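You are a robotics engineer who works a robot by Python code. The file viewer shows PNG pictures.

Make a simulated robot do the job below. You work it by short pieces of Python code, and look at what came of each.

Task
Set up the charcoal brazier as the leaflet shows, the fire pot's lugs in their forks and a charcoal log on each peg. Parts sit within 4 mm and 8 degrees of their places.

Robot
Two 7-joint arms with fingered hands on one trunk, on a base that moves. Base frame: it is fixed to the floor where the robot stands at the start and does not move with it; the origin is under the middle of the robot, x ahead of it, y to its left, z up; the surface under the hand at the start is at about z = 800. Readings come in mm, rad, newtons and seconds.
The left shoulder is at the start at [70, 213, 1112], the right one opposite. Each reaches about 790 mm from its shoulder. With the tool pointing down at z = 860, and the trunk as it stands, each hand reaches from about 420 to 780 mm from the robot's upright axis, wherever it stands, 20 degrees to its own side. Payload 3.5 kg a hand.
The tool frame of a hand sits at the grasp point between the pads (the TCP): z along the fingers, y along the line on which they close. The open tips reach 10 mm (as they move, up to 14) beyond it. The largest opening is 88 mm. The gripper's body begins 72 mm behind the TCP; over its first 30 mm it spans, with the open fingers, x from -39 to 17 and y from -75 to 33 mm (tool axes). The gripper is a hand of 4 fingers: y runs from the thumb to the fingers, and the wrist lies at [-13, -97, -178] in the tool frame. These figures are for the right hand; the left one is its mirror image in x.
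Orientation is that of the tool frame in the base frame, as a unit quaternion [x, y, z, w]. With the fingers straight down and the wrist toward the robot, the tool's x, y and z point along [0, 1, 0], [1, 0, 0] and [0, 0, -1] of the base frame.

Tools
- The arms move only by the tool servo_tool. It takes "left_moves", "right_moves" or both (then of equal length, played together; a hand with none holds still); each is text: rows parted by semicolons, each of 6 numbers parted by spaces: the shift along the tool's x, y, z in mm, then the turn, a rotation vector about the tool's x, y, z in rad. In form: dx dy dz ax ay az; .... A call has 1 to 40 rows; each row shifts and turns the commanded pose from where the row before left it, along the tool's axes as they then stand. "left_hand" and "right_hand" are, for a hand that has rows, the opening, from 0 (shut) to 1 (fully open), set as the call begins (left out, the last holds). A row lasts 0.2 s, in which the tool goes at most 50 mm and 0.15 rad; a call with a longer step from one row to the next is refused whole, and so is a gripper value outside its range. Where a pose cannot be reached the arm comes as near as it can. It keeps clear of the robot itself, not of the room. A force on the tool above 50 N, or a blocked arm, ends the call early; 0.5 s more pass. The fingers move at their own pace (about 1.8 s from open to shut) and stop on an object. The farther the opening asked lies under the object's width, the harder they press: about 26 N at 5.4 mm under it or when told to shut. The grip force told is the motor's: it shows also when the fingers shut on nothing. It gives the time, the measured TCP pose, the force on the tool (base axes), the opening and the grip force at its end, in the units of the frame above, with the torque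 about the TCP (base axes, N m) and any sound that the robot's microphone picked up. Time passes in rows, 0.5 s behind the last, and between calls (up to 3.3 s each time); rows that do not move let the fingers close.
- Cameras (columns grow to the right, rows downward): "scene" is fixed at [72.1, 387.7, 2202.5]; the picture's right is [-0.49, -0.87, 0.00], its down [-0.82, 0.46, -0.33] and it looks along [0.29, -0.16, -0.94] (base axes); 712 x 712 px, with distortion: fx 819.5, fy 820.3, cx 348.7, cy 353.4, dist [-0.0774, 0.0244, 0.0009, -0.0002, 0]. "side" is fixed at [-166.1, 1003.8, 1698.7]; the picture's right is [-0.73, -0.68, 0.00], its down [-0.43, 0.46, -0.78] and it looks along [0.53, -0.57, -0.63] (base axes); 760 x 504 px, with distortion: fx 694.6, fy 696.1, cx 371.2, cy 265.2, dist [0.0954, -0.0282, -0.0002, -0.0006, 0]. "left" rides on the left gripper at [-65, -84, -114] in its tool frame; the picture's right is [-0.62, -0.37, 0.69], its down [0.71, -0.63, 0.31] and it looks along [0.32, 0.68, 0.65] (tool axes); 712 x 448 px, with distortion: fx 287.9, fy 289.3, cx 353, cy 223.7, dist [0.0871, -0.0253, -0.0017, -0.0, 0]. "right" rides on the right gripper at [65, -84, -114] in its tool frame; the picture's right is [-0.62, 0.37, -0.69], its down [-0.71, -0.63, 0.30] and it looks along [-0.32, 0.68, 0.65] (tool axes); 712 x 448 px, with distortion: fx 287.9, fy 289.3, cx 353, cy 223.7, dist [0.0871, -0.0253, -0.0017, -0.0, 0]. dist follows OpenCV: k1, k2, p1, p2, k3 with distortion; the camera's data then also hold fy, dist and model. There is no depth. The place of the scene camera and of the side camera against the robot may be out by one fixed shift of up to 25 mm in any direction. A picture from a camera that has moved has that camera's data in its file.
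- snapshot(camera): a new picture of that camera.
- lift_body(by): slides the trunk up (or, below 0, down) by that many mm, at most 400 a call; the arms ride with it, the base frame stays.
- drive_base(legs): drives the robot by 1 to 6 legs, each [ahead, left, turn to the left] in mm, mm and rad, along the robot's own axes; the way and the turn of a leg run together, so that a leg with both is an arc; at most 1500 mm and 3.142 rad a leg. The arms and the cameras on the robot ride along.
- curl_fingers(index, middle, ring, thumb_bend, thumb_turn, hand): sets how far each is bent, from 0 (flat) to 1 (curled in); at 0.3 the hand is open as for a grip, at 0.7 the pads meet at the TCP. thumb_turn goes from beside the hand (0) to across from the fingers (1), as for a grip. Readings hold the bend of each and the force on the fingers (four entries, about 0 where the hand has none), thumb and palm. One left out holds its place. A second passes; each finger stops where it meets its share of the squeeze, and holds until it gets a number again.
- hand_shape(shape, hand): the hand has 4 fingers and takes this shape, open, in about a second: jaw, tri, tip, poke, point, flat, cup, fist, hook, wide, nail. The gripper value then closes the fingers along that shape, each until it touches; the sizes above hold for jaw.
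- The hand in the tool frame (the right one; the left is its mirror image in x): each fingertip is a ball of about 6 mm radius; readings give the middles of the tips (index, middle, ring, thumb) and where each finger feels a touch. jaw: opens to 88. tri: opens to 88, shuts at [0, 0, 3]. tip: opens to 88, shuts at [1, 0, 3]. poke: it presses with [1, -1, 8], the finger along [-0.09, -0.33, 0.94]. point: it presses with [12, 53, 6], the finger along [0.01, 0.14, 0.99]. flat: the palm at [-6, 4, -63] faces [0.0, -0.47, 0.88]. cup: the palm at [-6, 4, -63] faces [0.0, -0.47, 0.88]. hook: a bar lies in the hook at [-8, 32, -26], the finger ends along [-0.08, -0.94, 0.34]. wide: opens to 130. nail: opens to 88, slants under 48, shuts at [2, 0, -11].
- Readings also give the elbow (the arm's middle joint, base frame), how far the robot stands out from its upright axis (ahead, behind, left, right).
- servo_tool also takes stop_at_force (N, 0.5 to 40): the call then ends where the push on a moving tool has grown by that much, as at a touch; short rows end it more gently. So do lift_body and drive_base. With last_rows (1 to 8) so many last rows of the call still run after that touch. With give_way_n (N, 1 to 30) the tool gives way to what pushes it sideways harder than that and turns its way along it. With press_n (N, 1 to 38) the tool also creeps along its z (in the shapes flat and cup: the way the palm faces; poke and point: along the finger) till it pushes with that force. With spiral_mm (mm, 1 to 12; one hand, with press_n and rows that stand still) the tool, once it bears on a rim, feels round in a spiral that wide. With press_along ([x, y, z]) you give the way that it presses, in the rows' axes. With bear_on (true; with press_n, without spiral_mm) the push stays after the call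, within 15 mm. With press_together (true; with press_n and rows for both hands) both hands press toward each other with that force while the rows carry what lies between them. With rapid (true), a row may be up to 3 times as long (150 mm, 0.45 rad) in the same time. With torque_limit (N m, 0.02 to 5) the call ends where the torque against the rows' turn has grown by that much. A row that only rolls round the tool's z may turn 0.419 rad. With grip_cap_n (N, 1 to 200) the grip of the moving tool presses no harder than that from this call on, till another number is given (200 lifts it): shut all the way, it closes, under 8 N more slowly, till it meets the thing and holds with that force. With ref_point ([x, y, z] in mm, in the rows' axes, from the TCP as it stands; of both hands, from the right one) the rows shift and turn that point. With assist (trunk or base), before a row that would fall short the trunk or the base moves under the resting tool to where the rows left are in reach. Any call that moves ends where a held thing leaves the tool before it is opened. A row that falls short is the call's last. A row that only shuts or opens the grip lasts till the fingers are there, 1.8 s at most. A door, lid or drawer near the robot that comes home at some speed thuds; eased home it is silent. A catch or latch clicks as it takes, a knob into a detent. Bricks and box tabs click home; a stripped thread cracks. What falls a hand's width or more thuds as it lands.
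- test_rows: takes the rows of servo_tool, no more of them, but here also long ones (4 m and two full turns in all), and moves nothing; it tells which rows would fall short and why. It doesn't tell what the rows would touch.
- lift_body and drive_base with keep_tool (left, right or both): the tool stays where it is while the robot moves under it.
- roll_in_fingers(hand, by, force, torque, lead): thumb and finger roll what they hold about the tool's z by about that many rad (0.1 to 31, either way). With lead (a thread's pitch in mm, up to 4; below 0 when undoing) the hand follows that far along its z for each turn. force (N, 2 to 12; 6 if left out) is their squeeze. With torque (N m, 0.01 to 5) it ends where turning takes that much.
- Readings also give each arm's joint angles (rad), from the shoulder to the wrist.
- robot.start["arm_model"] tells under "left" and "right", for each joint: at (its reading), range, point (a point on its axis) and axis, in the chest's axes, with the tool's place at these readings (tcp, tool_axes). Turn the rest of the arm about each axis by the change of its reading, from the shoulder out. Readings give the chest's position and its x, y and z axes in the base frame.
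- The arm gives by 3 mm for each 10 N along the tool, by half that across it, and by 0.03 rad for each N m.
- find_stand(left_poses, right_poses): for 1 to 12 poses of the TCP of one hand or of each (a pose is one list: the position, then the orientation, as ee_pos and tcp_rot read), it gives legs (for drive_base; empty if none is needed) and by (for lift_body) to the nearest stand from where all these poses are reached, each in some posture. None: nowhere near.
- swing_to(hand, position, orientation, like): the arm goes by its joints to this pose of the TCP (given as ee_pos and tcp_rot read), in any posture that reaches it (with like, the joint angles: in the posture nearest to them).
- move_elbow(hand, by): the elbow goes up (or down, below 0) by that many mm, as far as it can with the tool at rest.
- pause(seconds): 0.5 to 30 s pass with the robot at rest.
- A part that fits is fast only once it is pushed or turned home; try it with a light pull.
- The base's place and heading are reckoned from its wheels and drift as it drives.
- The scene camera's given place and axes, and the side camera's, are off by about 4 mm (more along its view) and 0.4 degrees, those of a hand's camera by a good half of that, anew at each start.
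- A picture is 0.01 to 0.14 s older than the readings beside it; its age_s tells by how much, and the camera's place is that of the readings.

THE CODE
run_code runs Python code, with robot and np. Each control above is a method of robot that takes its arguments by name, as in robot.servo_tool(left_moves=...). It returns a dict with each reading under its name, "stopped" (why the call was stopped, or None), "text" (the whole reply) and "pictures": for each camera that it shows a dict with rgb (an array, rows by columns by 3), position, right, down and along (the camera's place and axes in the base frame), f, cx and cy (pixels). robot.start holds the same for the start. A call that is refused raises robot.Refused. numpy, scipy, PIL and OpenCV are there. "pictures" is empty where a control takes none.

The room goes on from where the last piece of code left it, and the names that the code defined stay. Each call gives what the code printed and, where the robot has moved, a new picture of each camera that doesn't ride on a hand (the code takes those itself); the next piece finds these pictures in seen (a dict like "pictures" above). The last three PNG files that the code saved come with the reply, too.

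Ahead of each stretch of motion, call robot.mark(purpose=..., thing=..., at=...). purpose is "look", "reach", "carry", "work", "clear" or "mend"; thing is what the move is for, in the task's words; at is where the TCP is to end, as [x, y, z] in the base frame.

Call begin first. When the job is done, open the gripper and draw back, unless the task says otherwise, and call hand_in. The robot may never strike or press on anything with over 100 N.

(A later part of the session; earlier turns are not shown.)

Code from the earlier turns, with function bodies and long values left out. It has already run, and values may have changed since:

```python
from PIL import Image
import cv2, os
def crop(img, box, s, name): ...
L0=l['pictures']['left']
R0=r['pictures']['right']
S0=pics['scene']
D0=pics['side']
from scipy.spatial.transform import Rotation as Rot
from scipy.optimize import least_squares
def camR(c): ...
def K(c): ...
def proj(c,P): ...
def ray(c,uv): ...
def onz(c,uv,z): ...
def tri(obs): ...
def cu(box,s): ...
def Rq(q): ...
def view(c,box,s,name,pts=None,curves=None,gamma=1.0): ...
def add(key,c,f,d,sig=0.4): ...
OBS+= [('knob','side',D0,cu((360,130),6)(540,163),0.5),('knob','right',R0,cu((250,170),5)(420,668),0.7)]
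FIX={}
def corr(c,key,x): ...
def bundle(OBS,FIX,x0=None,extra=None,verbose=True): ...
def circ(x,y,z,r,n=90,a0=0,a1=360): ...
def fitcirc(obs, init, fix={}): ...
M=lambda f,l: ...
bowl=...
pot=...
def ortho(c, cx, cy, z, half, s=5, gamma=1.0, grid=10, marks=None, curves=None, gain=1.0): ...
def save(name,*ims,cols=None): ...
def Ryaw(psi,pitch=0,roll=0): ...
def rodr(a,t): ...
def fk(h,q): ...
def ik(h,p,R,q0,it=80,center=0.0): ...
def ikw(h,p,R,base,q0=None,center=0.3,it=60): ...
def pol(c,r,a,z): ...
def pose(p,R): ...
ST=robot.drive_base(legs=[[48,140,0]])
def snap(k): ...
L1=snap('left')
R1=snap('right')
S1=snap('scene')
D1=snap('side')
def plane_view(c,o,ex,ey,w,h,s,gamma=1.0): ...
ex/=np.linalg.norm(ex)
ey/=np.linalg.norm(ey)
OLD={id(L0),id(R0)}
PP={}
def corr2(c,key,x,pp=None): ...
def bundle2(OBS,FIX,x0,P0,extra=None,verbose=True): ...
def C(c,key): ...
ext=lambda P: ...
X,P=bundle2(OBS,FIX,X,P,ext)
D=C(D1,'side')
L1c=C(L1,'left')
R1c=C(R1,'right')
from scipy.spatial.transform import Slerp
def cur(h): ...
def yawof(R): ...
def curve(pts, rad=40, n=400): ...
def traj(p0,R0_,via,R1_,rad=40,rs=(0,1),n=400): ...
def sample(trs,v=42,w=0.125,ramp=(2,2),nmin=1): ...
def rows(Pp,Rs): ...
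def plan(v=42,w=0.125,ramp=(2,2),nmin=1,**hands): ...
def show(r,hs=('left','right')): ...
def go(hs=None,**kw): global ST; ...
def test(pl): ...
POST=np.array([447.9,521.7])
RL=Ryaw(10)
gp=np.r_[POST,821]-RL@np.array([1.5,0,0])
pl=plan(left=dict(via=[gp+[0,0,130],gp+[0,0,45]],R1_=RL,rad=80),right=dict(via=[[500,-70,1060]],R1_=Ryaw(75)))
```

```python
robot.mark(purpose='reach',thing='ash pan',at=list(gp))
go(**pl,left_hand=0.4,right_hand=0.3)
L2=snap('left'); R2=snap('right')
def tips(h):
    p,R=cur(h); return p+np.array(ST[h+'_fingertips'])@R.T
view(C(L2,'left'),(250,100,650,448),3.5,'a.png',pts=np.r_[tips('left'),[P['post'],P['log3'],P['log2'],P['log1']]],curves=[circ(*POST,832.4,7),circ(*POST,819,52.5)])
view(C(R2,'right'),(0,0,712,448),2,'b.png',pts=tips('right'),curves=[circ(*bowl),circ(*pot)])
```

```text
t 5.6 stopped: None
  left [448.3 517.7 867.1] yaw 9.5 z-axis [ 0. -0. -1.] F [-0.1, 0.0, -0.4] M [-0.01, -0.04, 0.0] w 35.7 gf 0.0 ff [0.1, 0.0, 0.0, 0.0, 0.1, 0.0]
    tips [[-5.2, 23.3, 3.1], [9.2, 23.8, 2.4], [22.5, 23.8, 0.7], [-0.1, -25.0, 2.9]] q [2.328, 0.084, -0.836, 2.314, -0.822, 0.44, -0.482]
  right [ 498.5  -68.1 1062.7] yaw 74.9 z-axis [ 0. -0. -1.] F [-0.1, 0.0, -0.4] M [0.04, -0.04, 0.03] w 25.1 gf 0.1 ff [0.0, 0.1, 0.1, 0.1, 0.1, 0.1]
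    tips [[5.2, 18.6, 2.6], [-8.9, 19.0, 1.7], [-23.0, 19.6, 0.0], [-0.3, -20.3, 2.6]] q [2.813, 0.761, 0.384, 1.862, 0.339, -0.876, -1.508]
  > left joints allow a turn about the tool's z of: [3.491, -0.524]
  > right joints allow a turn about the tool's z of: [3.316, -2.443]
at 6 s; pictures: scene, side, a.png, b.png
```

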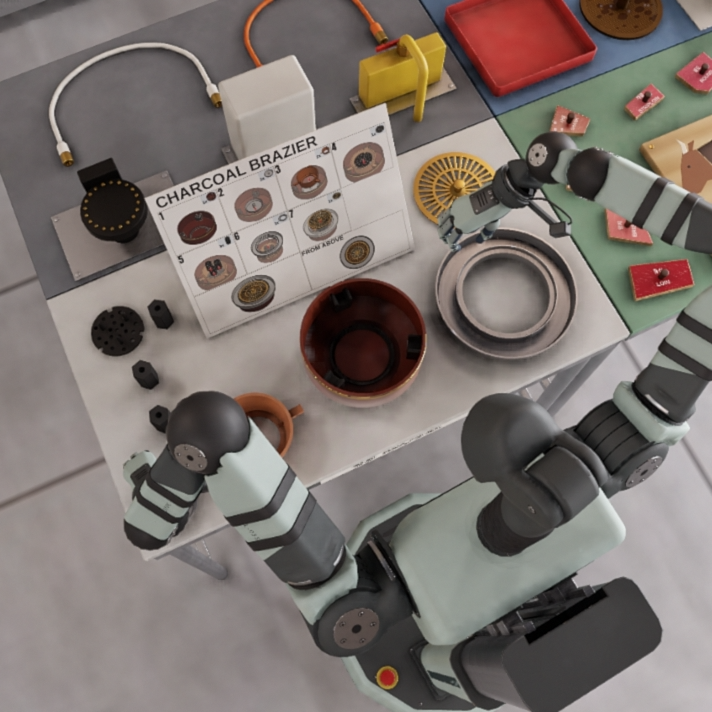

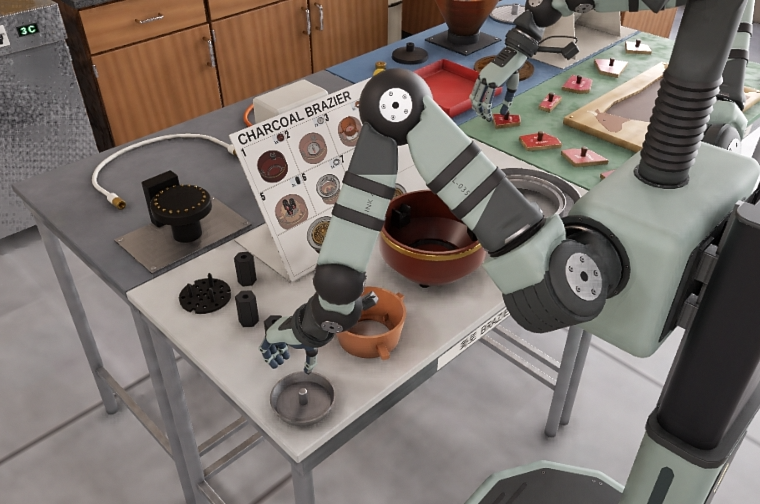

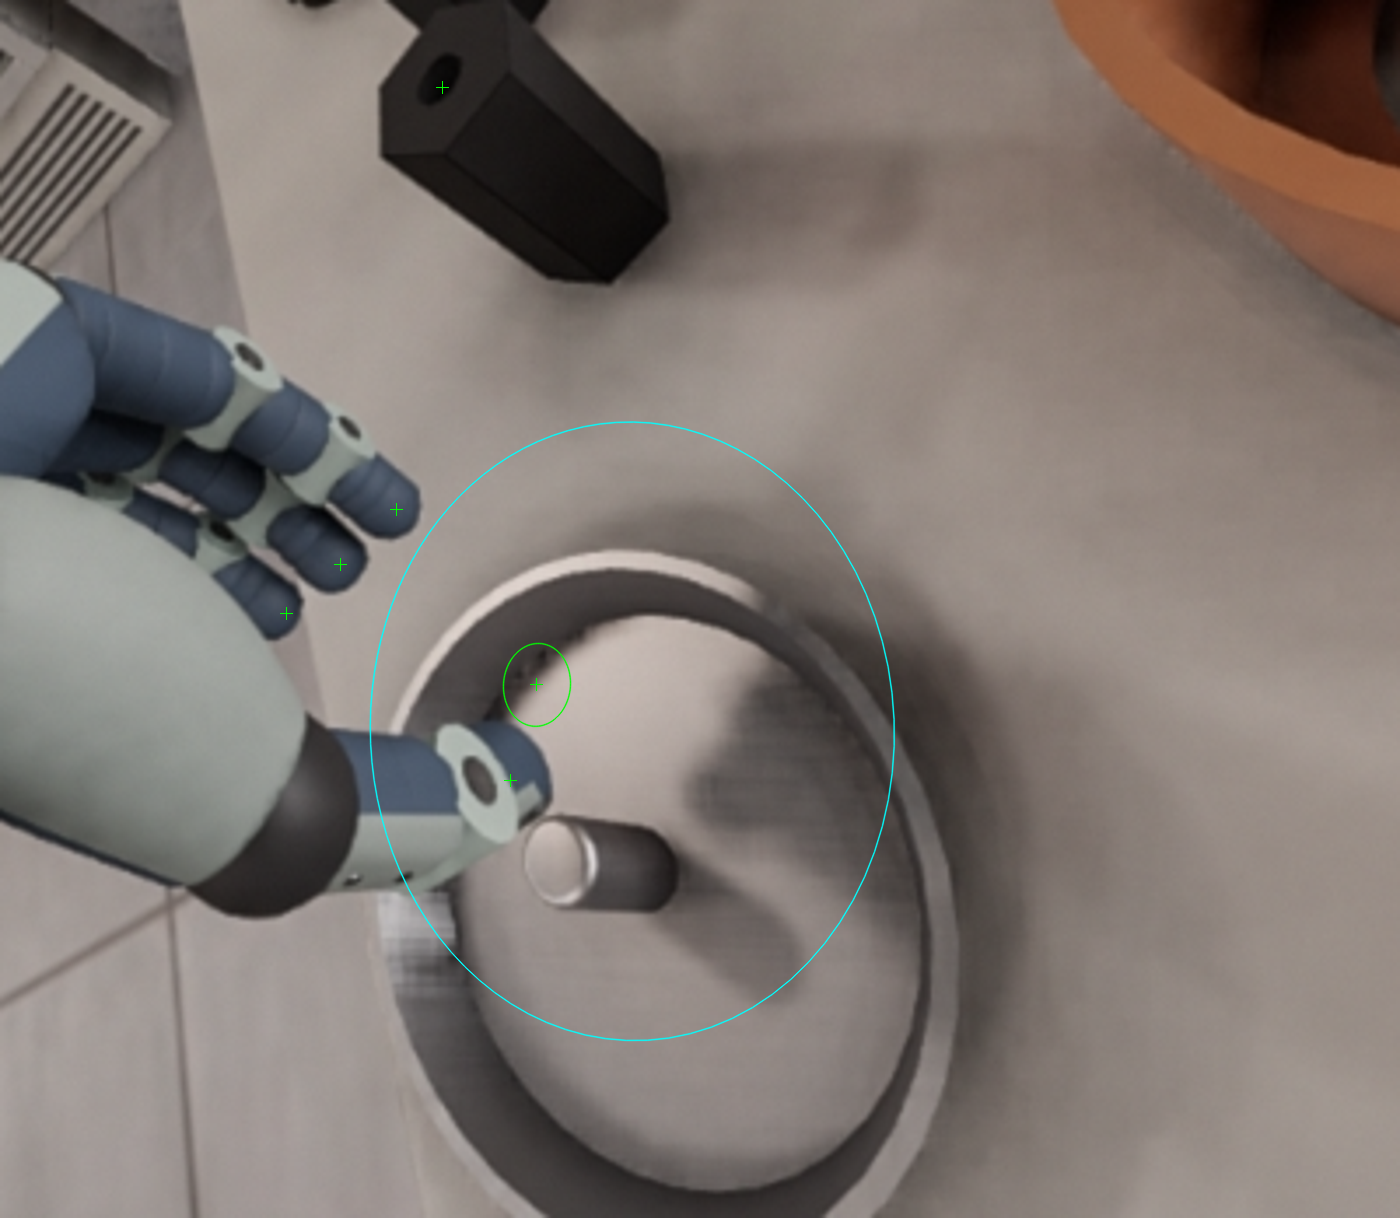

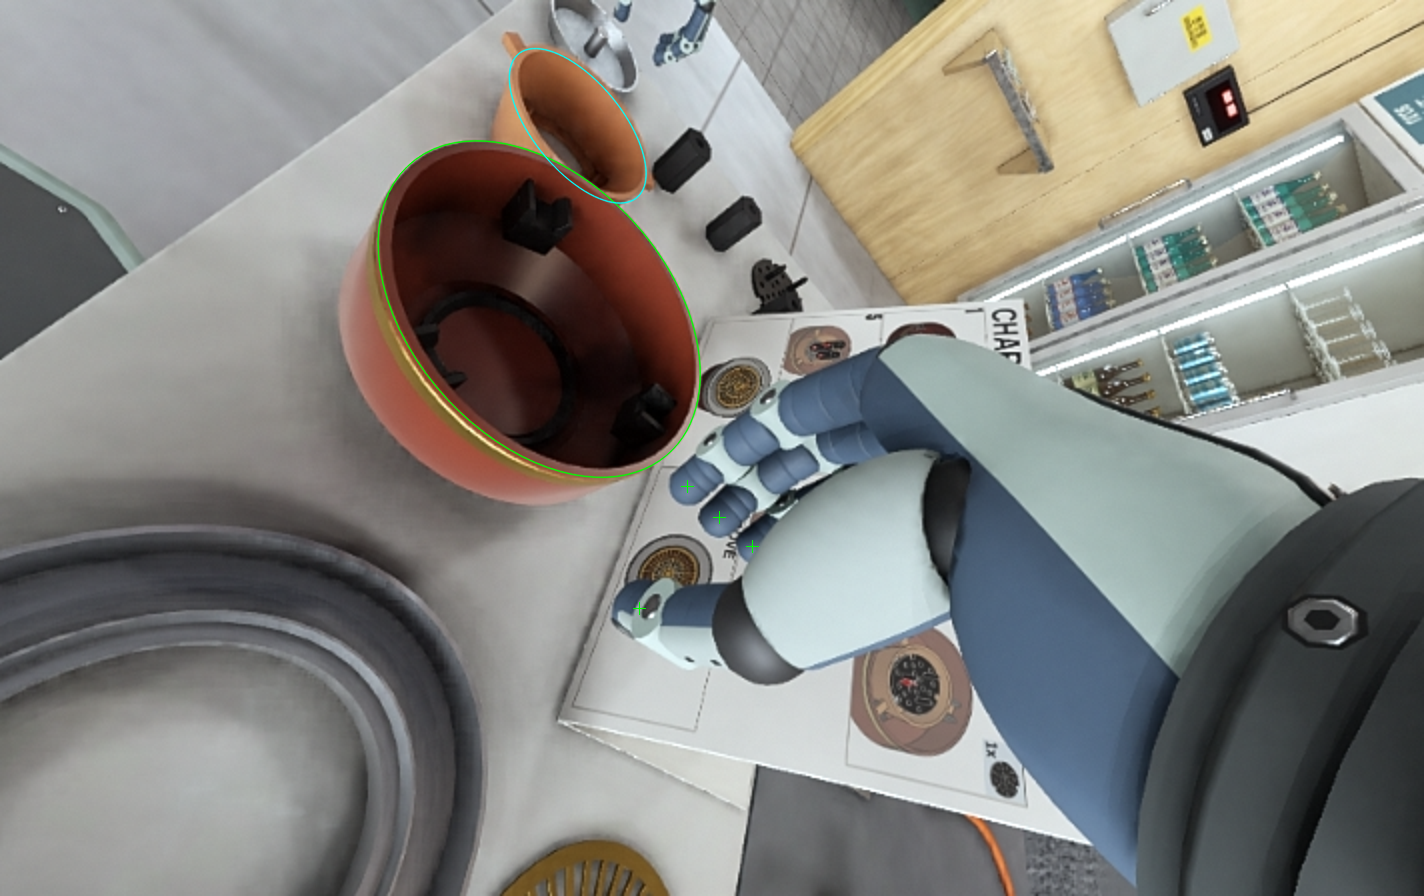

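```python
S2=seen['scene']; D2=seen['side']
L2c=C(L2,'left'); f=cu((250,100),3.5)
print('post top',onz(L2c,f(560,860),832.4))
print('rim',fitcirc([(L2c,M(f,[(620,549),(480,603),(392,730),(750,585),(870,700),(945,860),(958,980),(930,1130),(870,1215)]))],[418,520,819,52.5],fix={3:52.5}))
print('log3',onz(L2c,f(439,80),862.9))
view(D2,(240,320,380,460),8,'a.png')
d=np.abs(D2['rgb'].astype(int)-D0['rgb']).max(2); d2=np.abs(S2['rgb'].astype(int)-S1['rgb']).max(2)
Image.fromarray(np.clip(d*3,0,255).astype(np.uint8)).resize((1520,1008)).save('b.png')
print(ST['text'])
```

```text
post top [[421.29 529.74 832.4 ]]
rim (array([421.11, 529.45, 822.31,  52.5 ]), np.float64(0.5187637234412112))
log3 [[549.28 474.8  862.9 ]]
clock: 5.6
left_ee_pos: [448.3, 517.7, 867.1]
left_tcp_rot: [0.646, 0.763, -0.001, 0.002]
left_ft_force: [-0.1, 0.0, -0.4]
left_moment: [-0.01, -0.04, 0.0]
left_grip_width: 35.7
left_finger_force: 0.0
left_shape: jaw
left_bend: [0.54, 0.54, 0.54, 0.53, 1.0]
left_finger forces: [0.1, 0.0, 0.0, 0.0, 0.1, 0.0]
left_fingertips: [[-5.2, 23.3, 3.1], [9.2, 23.8, 2.4], [22.5, 23.8, 0.7], [-0.1, -25.0, 2.9]]
left_joint angles: [2.328, 0.084, -0.836, 2.314, -0.822, 0.44, -0.482]
left_elbow: [344.2, 400.8, 1299.9]
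right_ee_pos: [498.5, -68.1, 1062.7]
right_tcp_rot: [0.131, 0.991, 0.0, 0.001]
right_ft_force: [-0.1, 0.0, -0.4]
right_moment: [0.04, -0.04, 0.03]
right_grip_width: 25.1
right_finger_force: 0.1
right_shape: jaw
right_bend: [0.59, 0.58, 0.58, 0.59, 1.0]
right_finger forces: [0.0, 0.1, 0.1, 0.1, 0.1, 0.1]
right_fingertips: [[5.2, 18.6, 2.6], [-8.9, 19.0, 1.7], [-23.0, 19.6, 0.0], [-0.3, -20.3, 2.6]]
right_joint angles: [2.813, 0.761, 0.384, 1.862, 0.339, -0.876, -1.508]
right_elbow: [217.1, -265.8, 1311.4]
left joints allow a turn about the tool's z of: [3.491, -0.524]
right joints allow a turn about the tool's z of: [3.316, -2.443]
trunk travel left (down, up): [-675.0, 165.0]
robot x, y, heading: [50.9, 139.9, 0.001]
stands out: [493.0, 265.0, 439.0, 486.0]
chest position: [52.6, 141.5, 1112.3]
chest axes: [[1.0, 0.001, -0.0026], [-0.001, 1.0, 0.0002], [0.0026, -0.0002, 1.0]]
at 6 s; pictures: a.png, b.png
```

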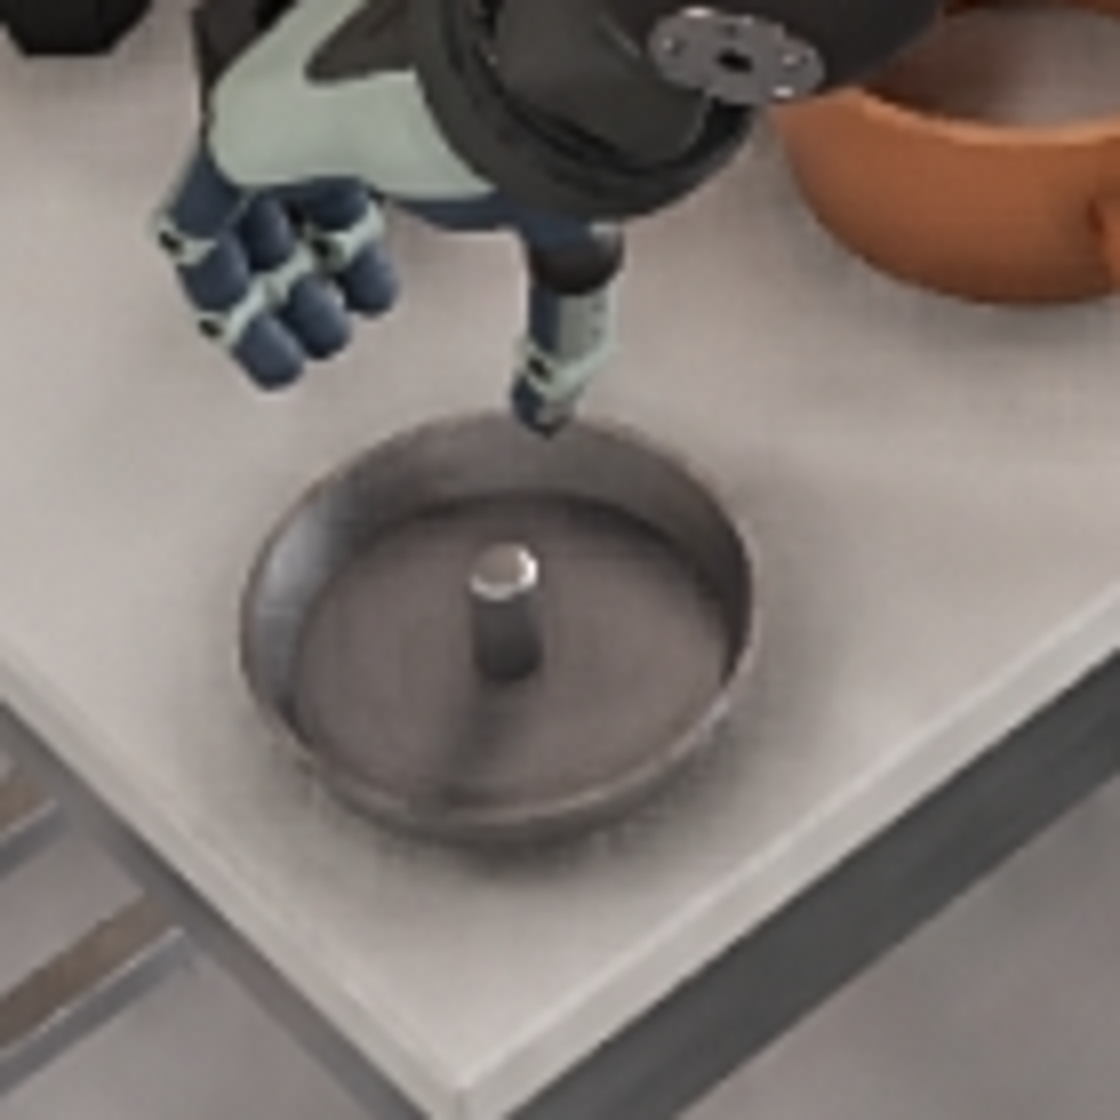

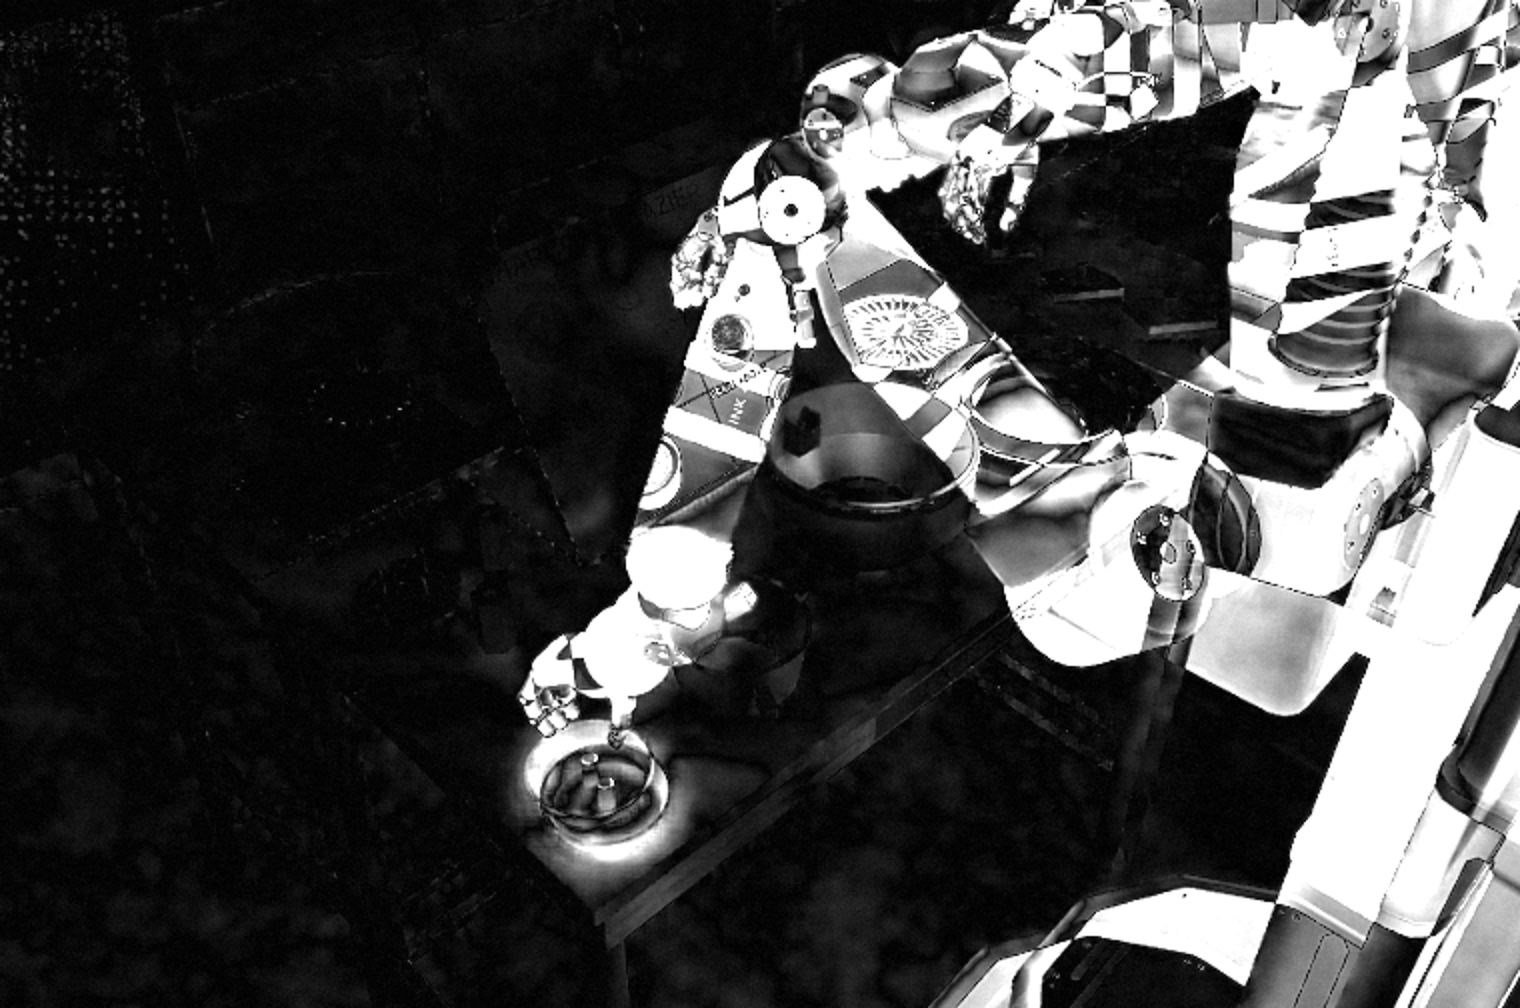

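```python
add('left',L2,cu((250,100),3.5),{'log3':(439,80),'post2':(560,860)},0.5)
add('side',D2,cu((240,320),8),{'post2':(504,570)},0.3)
R2c=C(R2,'right')
view(R2c,(240,0,540,240),5,'a.png',pts=[P[k] for k in P if k[0] in 'gl' or k in('hub','abv','TL')],gamma=0.7)
view(R2c,(260,260,540,448),5,'b.png',pts=[P[k] for k in P if k[0] in 'gl' or k in('hub','abv','TR')],gamma=1)
print(tri([(L2c,f(560,860)),(C(D2,'side'),cu((240,320),8)(504,570))]))
```

```text
(array([420.78, 530.09, 830.96]), [array([1.33, 1.31]), array([-0.49, -0.33])])
at 6 s; pictures: a.png, b.png
```

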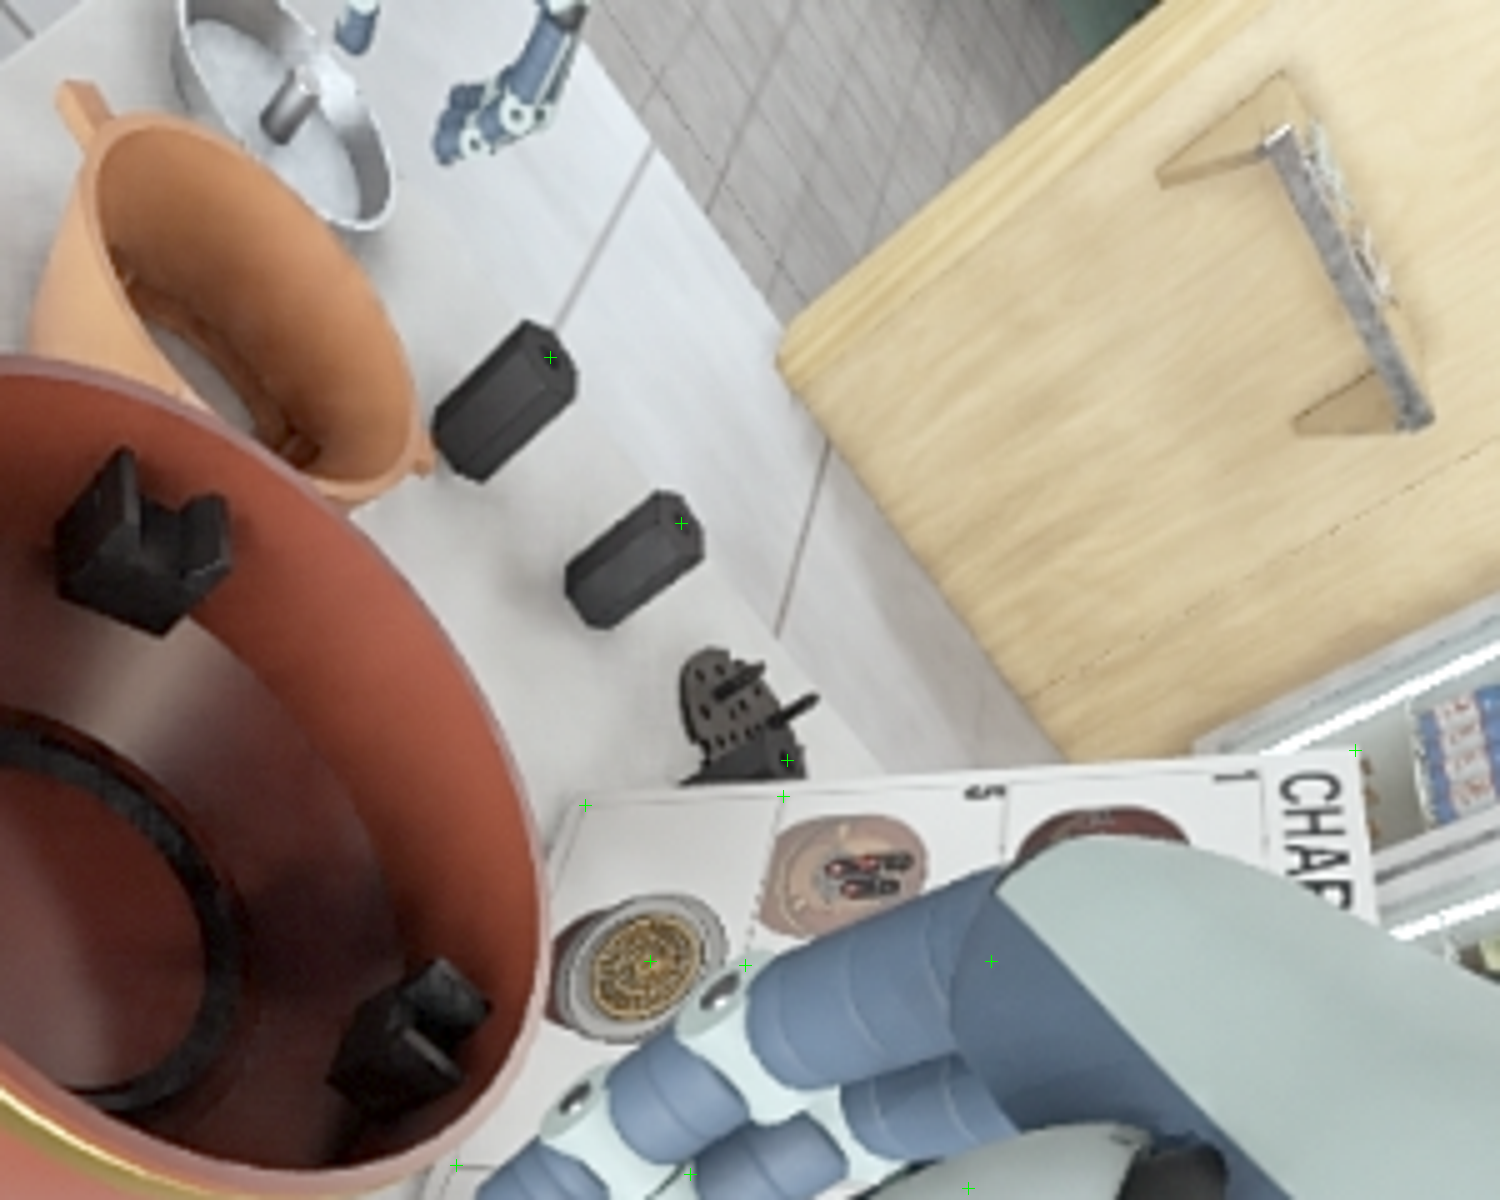

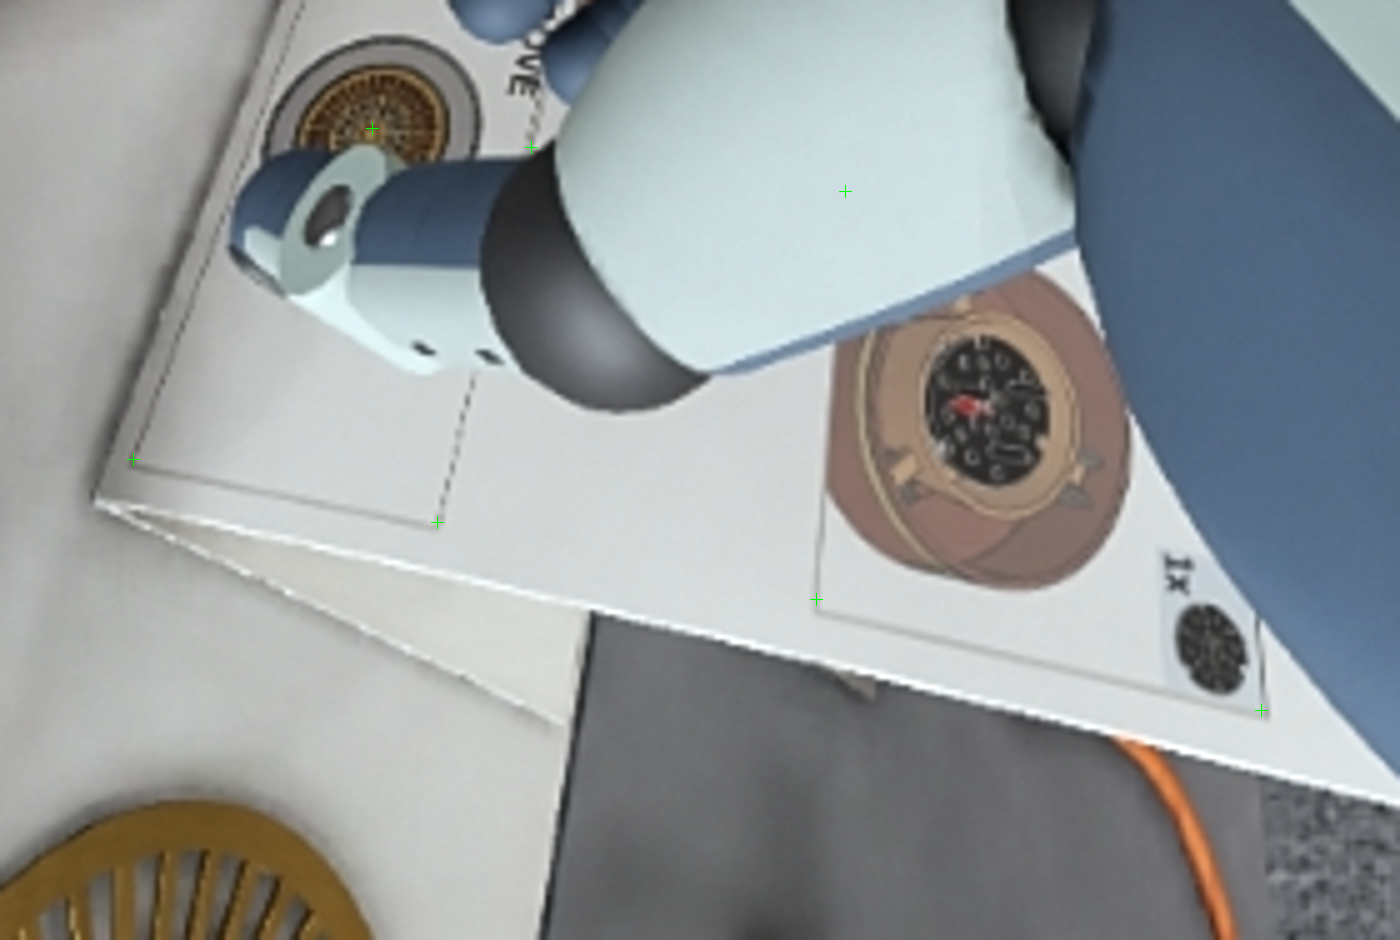

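```python
add('right',R2,cu((240,0),5),{'log3':(550,358),'log2':(683,524),'TL':(1358,748),'g03':(583,803),'g02':(782,796),'hub':(650,962)},0.5)
add('right',R2,cu((260,260),5),{'g43':(132,463),'g42':(439,528),'g41':(816,608),'g40':(1267,716),'abv':(373,132)},0.4)
ext2=lambda P:ext(P)+[(P['post'][2]-P['post2'][2])/0.1]
X,P=bundle2(OBS,FIX,X,P,ext2)
for k in ('log1','log2','log3','post','post2','knob'): print(k,P[k])
from scipy.ndimage import map_coordinates, gaussian_filter
def edgepts(c,cir,w=2.5,n=120,thr=6,a0=0,a1=360,sign=0):
    Pw=circ(*cir,n=n,a0=a0,a1=a1); q=(Pw-c['position'])@camR(c).T
    Pw=Pw[(q[:,2]>0)&(np.hypot(q[:,0],q[:,1])<1.55*q[:,2])]
    if len(Pw)==0: return np.zeros((0,2))
    uv=proj(c,Pw); u=(Pw-[cir[0],cir[1],cir[2]])/cir[3]
    t=proj(c,Pw+np.c_[-u[:,1],u[:,0],0*u[:,0]]*.1)-uv; t/=np.linalg.norm(t,axis=1,keepdims=True); nn=np.c_[t[:,1],-t[:,0]]
    nn*=np.sign(np.sum(nn*(proj(c,Pw+u*.1)-uv),1))[:,None]
    img=c['rgb'].astype(float); H,W=img.shape[:2]; out=[]
    ss=np.arange(-w-1,w+1.01,0.125)
    for p,nv,tv in zip(uv,nn,t):
        if not(4<p[0]<W-5 and 4<p[1]<H-5): continue
        prof=0
        for k in(-1,0,1):
            qq=p+ss[:,None]*nv+k*tv
            prof=prof+np.stack([map_coordinates(img[...,ch],[qq[:,1],qq[:,0]],order=1) for ch in range(3)],1)/3
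        dd=prof[12:]-prof[:-12]; g=np.linalg.norm(dd,axis=1)
        if sign: g=g*(np.sign(dd.sum(1))==sign)
        i=g.argmax()
        if g[i]>thr and 0<i<len(g)-1: out.append(p+nv*ss[i+6])
    return np.array(out).reshape(-1,2)
def refine(cams,init,fix={},w=2.5,thr=25,sign=0):
    cir=np.array(init,float)
    for ww in (w,1.5):
        obs=[(c,edgepts(c,cir,ww,thr=thr,a0=a0,a1=a1,sign=sign)) for c,a0,a1 in cams]; obs=[o for o in obs if len(o[1])]
        cir,e=fitcirc(obs,cir,fix)
    return cir,round(e,2),[len(o[1]) for o in obs]
S=C(S1,'scene'); D=C(D1,'side'); L=C(L0,'left'); Rr=C(R0,'right'); L1c=C(L1,'left'); R1c=C(R1,'right'); R2c=C(R2,'right'); L2c=C(L2,'left')
print('bowl',refine([(S,-100,70),(D,-130,30),(L,0,70),(Rr,-70,10),(R1c,-60,50),(R2c,-10,170)],bowl))
print('floor',refine([(S,0,360),(L,0,140),(R1c,-60,60),(R2c,0,150)],[488,117.5,820,48.5],thr=6))
print('pot',refine([(S,-80,30),(D,-70,20),(L,0,360),(L1c,0,180),(R2c,40,170)],[447.4,346.2,860,66]))
print('pan',refine([(L2c,-130,60)],[421,529.5,821,52.5],fix={3:52.5}))
```

```text
shift [  5.56 -10.54 -15.89] odo [ 0.17  0.91 -0.12]
[[ 1.06 -0.4   3.92 -4.4  -2.85  2.88]
 [-0.67  0.02 -2.86  0.98  0.48 -4.45]
 [-0.28 -0.14  0.64 -2.1   1.35  2.15]
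 [-0.33  2.71 -1.09  1.3   1.24  2.11]]
[[ 0.11  0.02  0.14  0.05 -0.27 -0.17]
 [-0.45 -0.12  0.18 -0.55  0.26  0.46]
 [ 0.63 -0.1   0.08 -0.43 -0.77  0.2 ]
 [-0.18 -0.06  0.03  0.11  0.19  0.1 ]
 [-0.65  0.03 -0.19  0.02  0.36  0.05]
 [ 0.16  0.11 -0.39 -0.03  0.19 -0.37]]
rms 0.4251737754028786
log1 [726.25 396.37 862.93]
log2 [634.91 466.56 862.91]
log3 [547.64 474.45 862.9 ]
post [448.94 521.18 831.66]
post2 [420.45 529.8  831.65]
knob [ 698.44 -211.58  828.46]
bowl (array([489.06, 117.22, 916.83, 104.38]), np.float64(0.5), [114, 93, 119, 107, 120, 94])
floor (array([488.93, 117.35, 822.83,  47.46]), np.float64(0.26), [120, 114, 120, 120])
pot (array([447.3 , 346.67, 861.76,  65.91]), np.float64(0.31), [112, 117, 115, 30, 106])
pan (array([420.05, 529.17, 822.62,  52.5 ]), np.float64(0.12), [101])
at 6 s; pictures: none, as the robot has not moved
```

```python
B=np.array([489.0,117.3]); POST=np.array([420.3,529.5])
RL=Ryaw(8)
gp=np.r_[POST,822]-RL@np.array([1.5,0,0])
pl=plan(v=20,left=dict(via=[gp+[0,0,38],gp],R1_=RL,rad=14))
test(pl)
robot.mark(purpose='reach',thing='ash pan',at=list(gp))
go(**pl); print(gp)
L3=snap('left')
view(C(L3,'left'),(280,170,560,400),5,'a.png',pts=tips('left'),curves=[circ(*POST,832.4,7),circ(*POST,822.6,52.5)])
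```

```text
6 rows: every row is in reach
left fingertips at the last pose, as now bent (base frame): [[442.0, 527.0, 819.0], [441.0, 541.0, 819.0], [438.0, 555.0, 822.0], [393.0, 525.0, 820.0]]
t 7.2 stopped: None
  left [417.6 528.5 821.8] yaw 8.4 z-axis [-0.  0. -1.] F [0.6, -0.2, 0.3] M [0.04, -0.01, 0.03] w 35.7 gf 0.1 ff [0.0, 0.0, 0.0, 0.0, 0.0, 0.0]
    tips [[-5.2, 23.3, 3.1], [9.2, 23.8, 2.4], [22.5, 23.8, 0.7], [-0.1, -25.0, 2.9]] q [2.206, 0.262, -0.82, 2.318, -0.904, 0.553, -0.709]
  > left joints allow a turn about the tool's z of: [3.491, -0.349]
[420.51 528.01 822.  ]
at 7 s; pictures: scene, side, a.png
```

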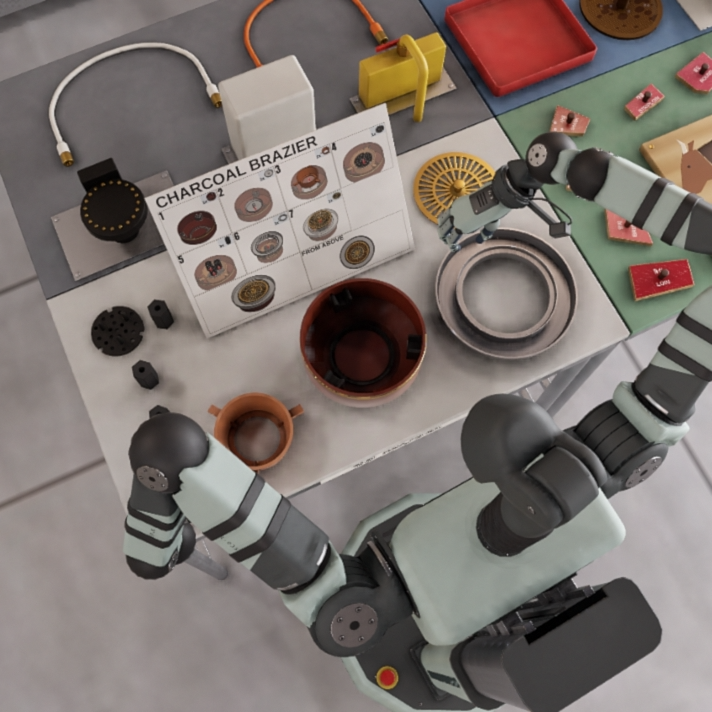

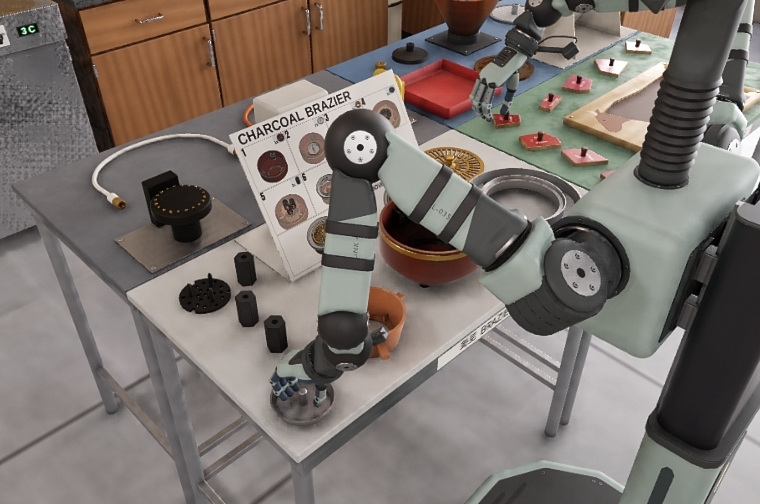

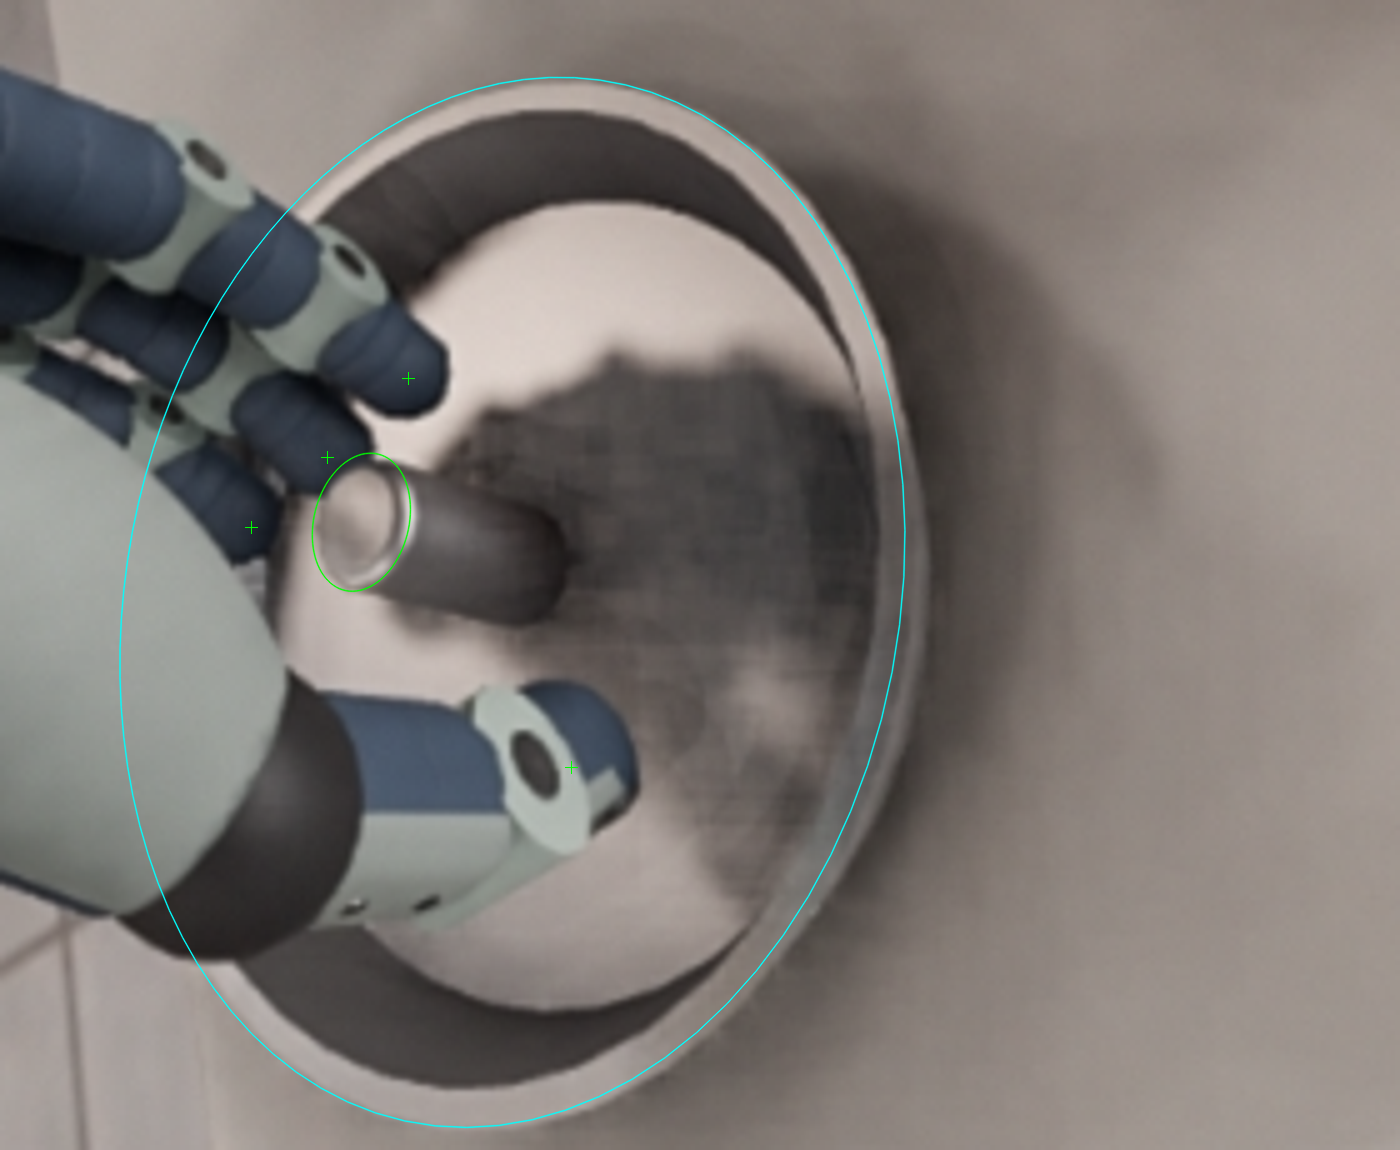

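```python
go(left_moves='0 1.2 0 0 0 0; 0 1.2 0 0 0 0; '+'; '.join(['0 0 0 0 0 0']*4),left_hand=0.0)
L4=snap('left')
view(C(L4,'left'),(280,170,560,400),5,'a.png',pts=tips('left'),curves=[circ(*POST,832.4,7),circ(*POST,822.6,52.5)])
view(seen['side'],(240,320,380,460),8,'b.png')
print(refine([(C(L4,'left'),0,360)],[*POST,822.6,52.5],fix={3:52.5},w=4))
```

```text
t 8.9 stopped: None
  left [418.8 529.9 823.1] yaw 8.4 z-axis [-0.01  0.   -1.  ] F [0.6, 0.2, 0.2] M [-0.03, -0.05, 0.02] w 7.7 gf 18.1 ff [7.0, 3.9, 0.1, 0.1, 10.2, 0.0]
    tips [[-4.5, 7.1, 3.9], [9.3, 7.5, 2.4], [22.7, 2.5, 1.0], [0.1, -11.3, 2.2]] q [2.206, 0.257, -0.82, 2.311, -0.899, 0.548, -0.696]
  > left_mean force: [-0.27, 0.04, 0.21]
  > left_touch: [[-2.8, 4.5, 2.6], [5.8, 4.9, 3.3], -, [0.7, -7.7, 2.0]]
  > right_mean force: [0.01, -0.06, 0.17]
  > left joints allow a turn about the tool's z of: [3.491, -0.349]
(array([419.18, 528.95, 820.96,  52.5 ]), np.float64(0.54), [56])
at 9 s; pictures: scene, side, a.png, b.png
```

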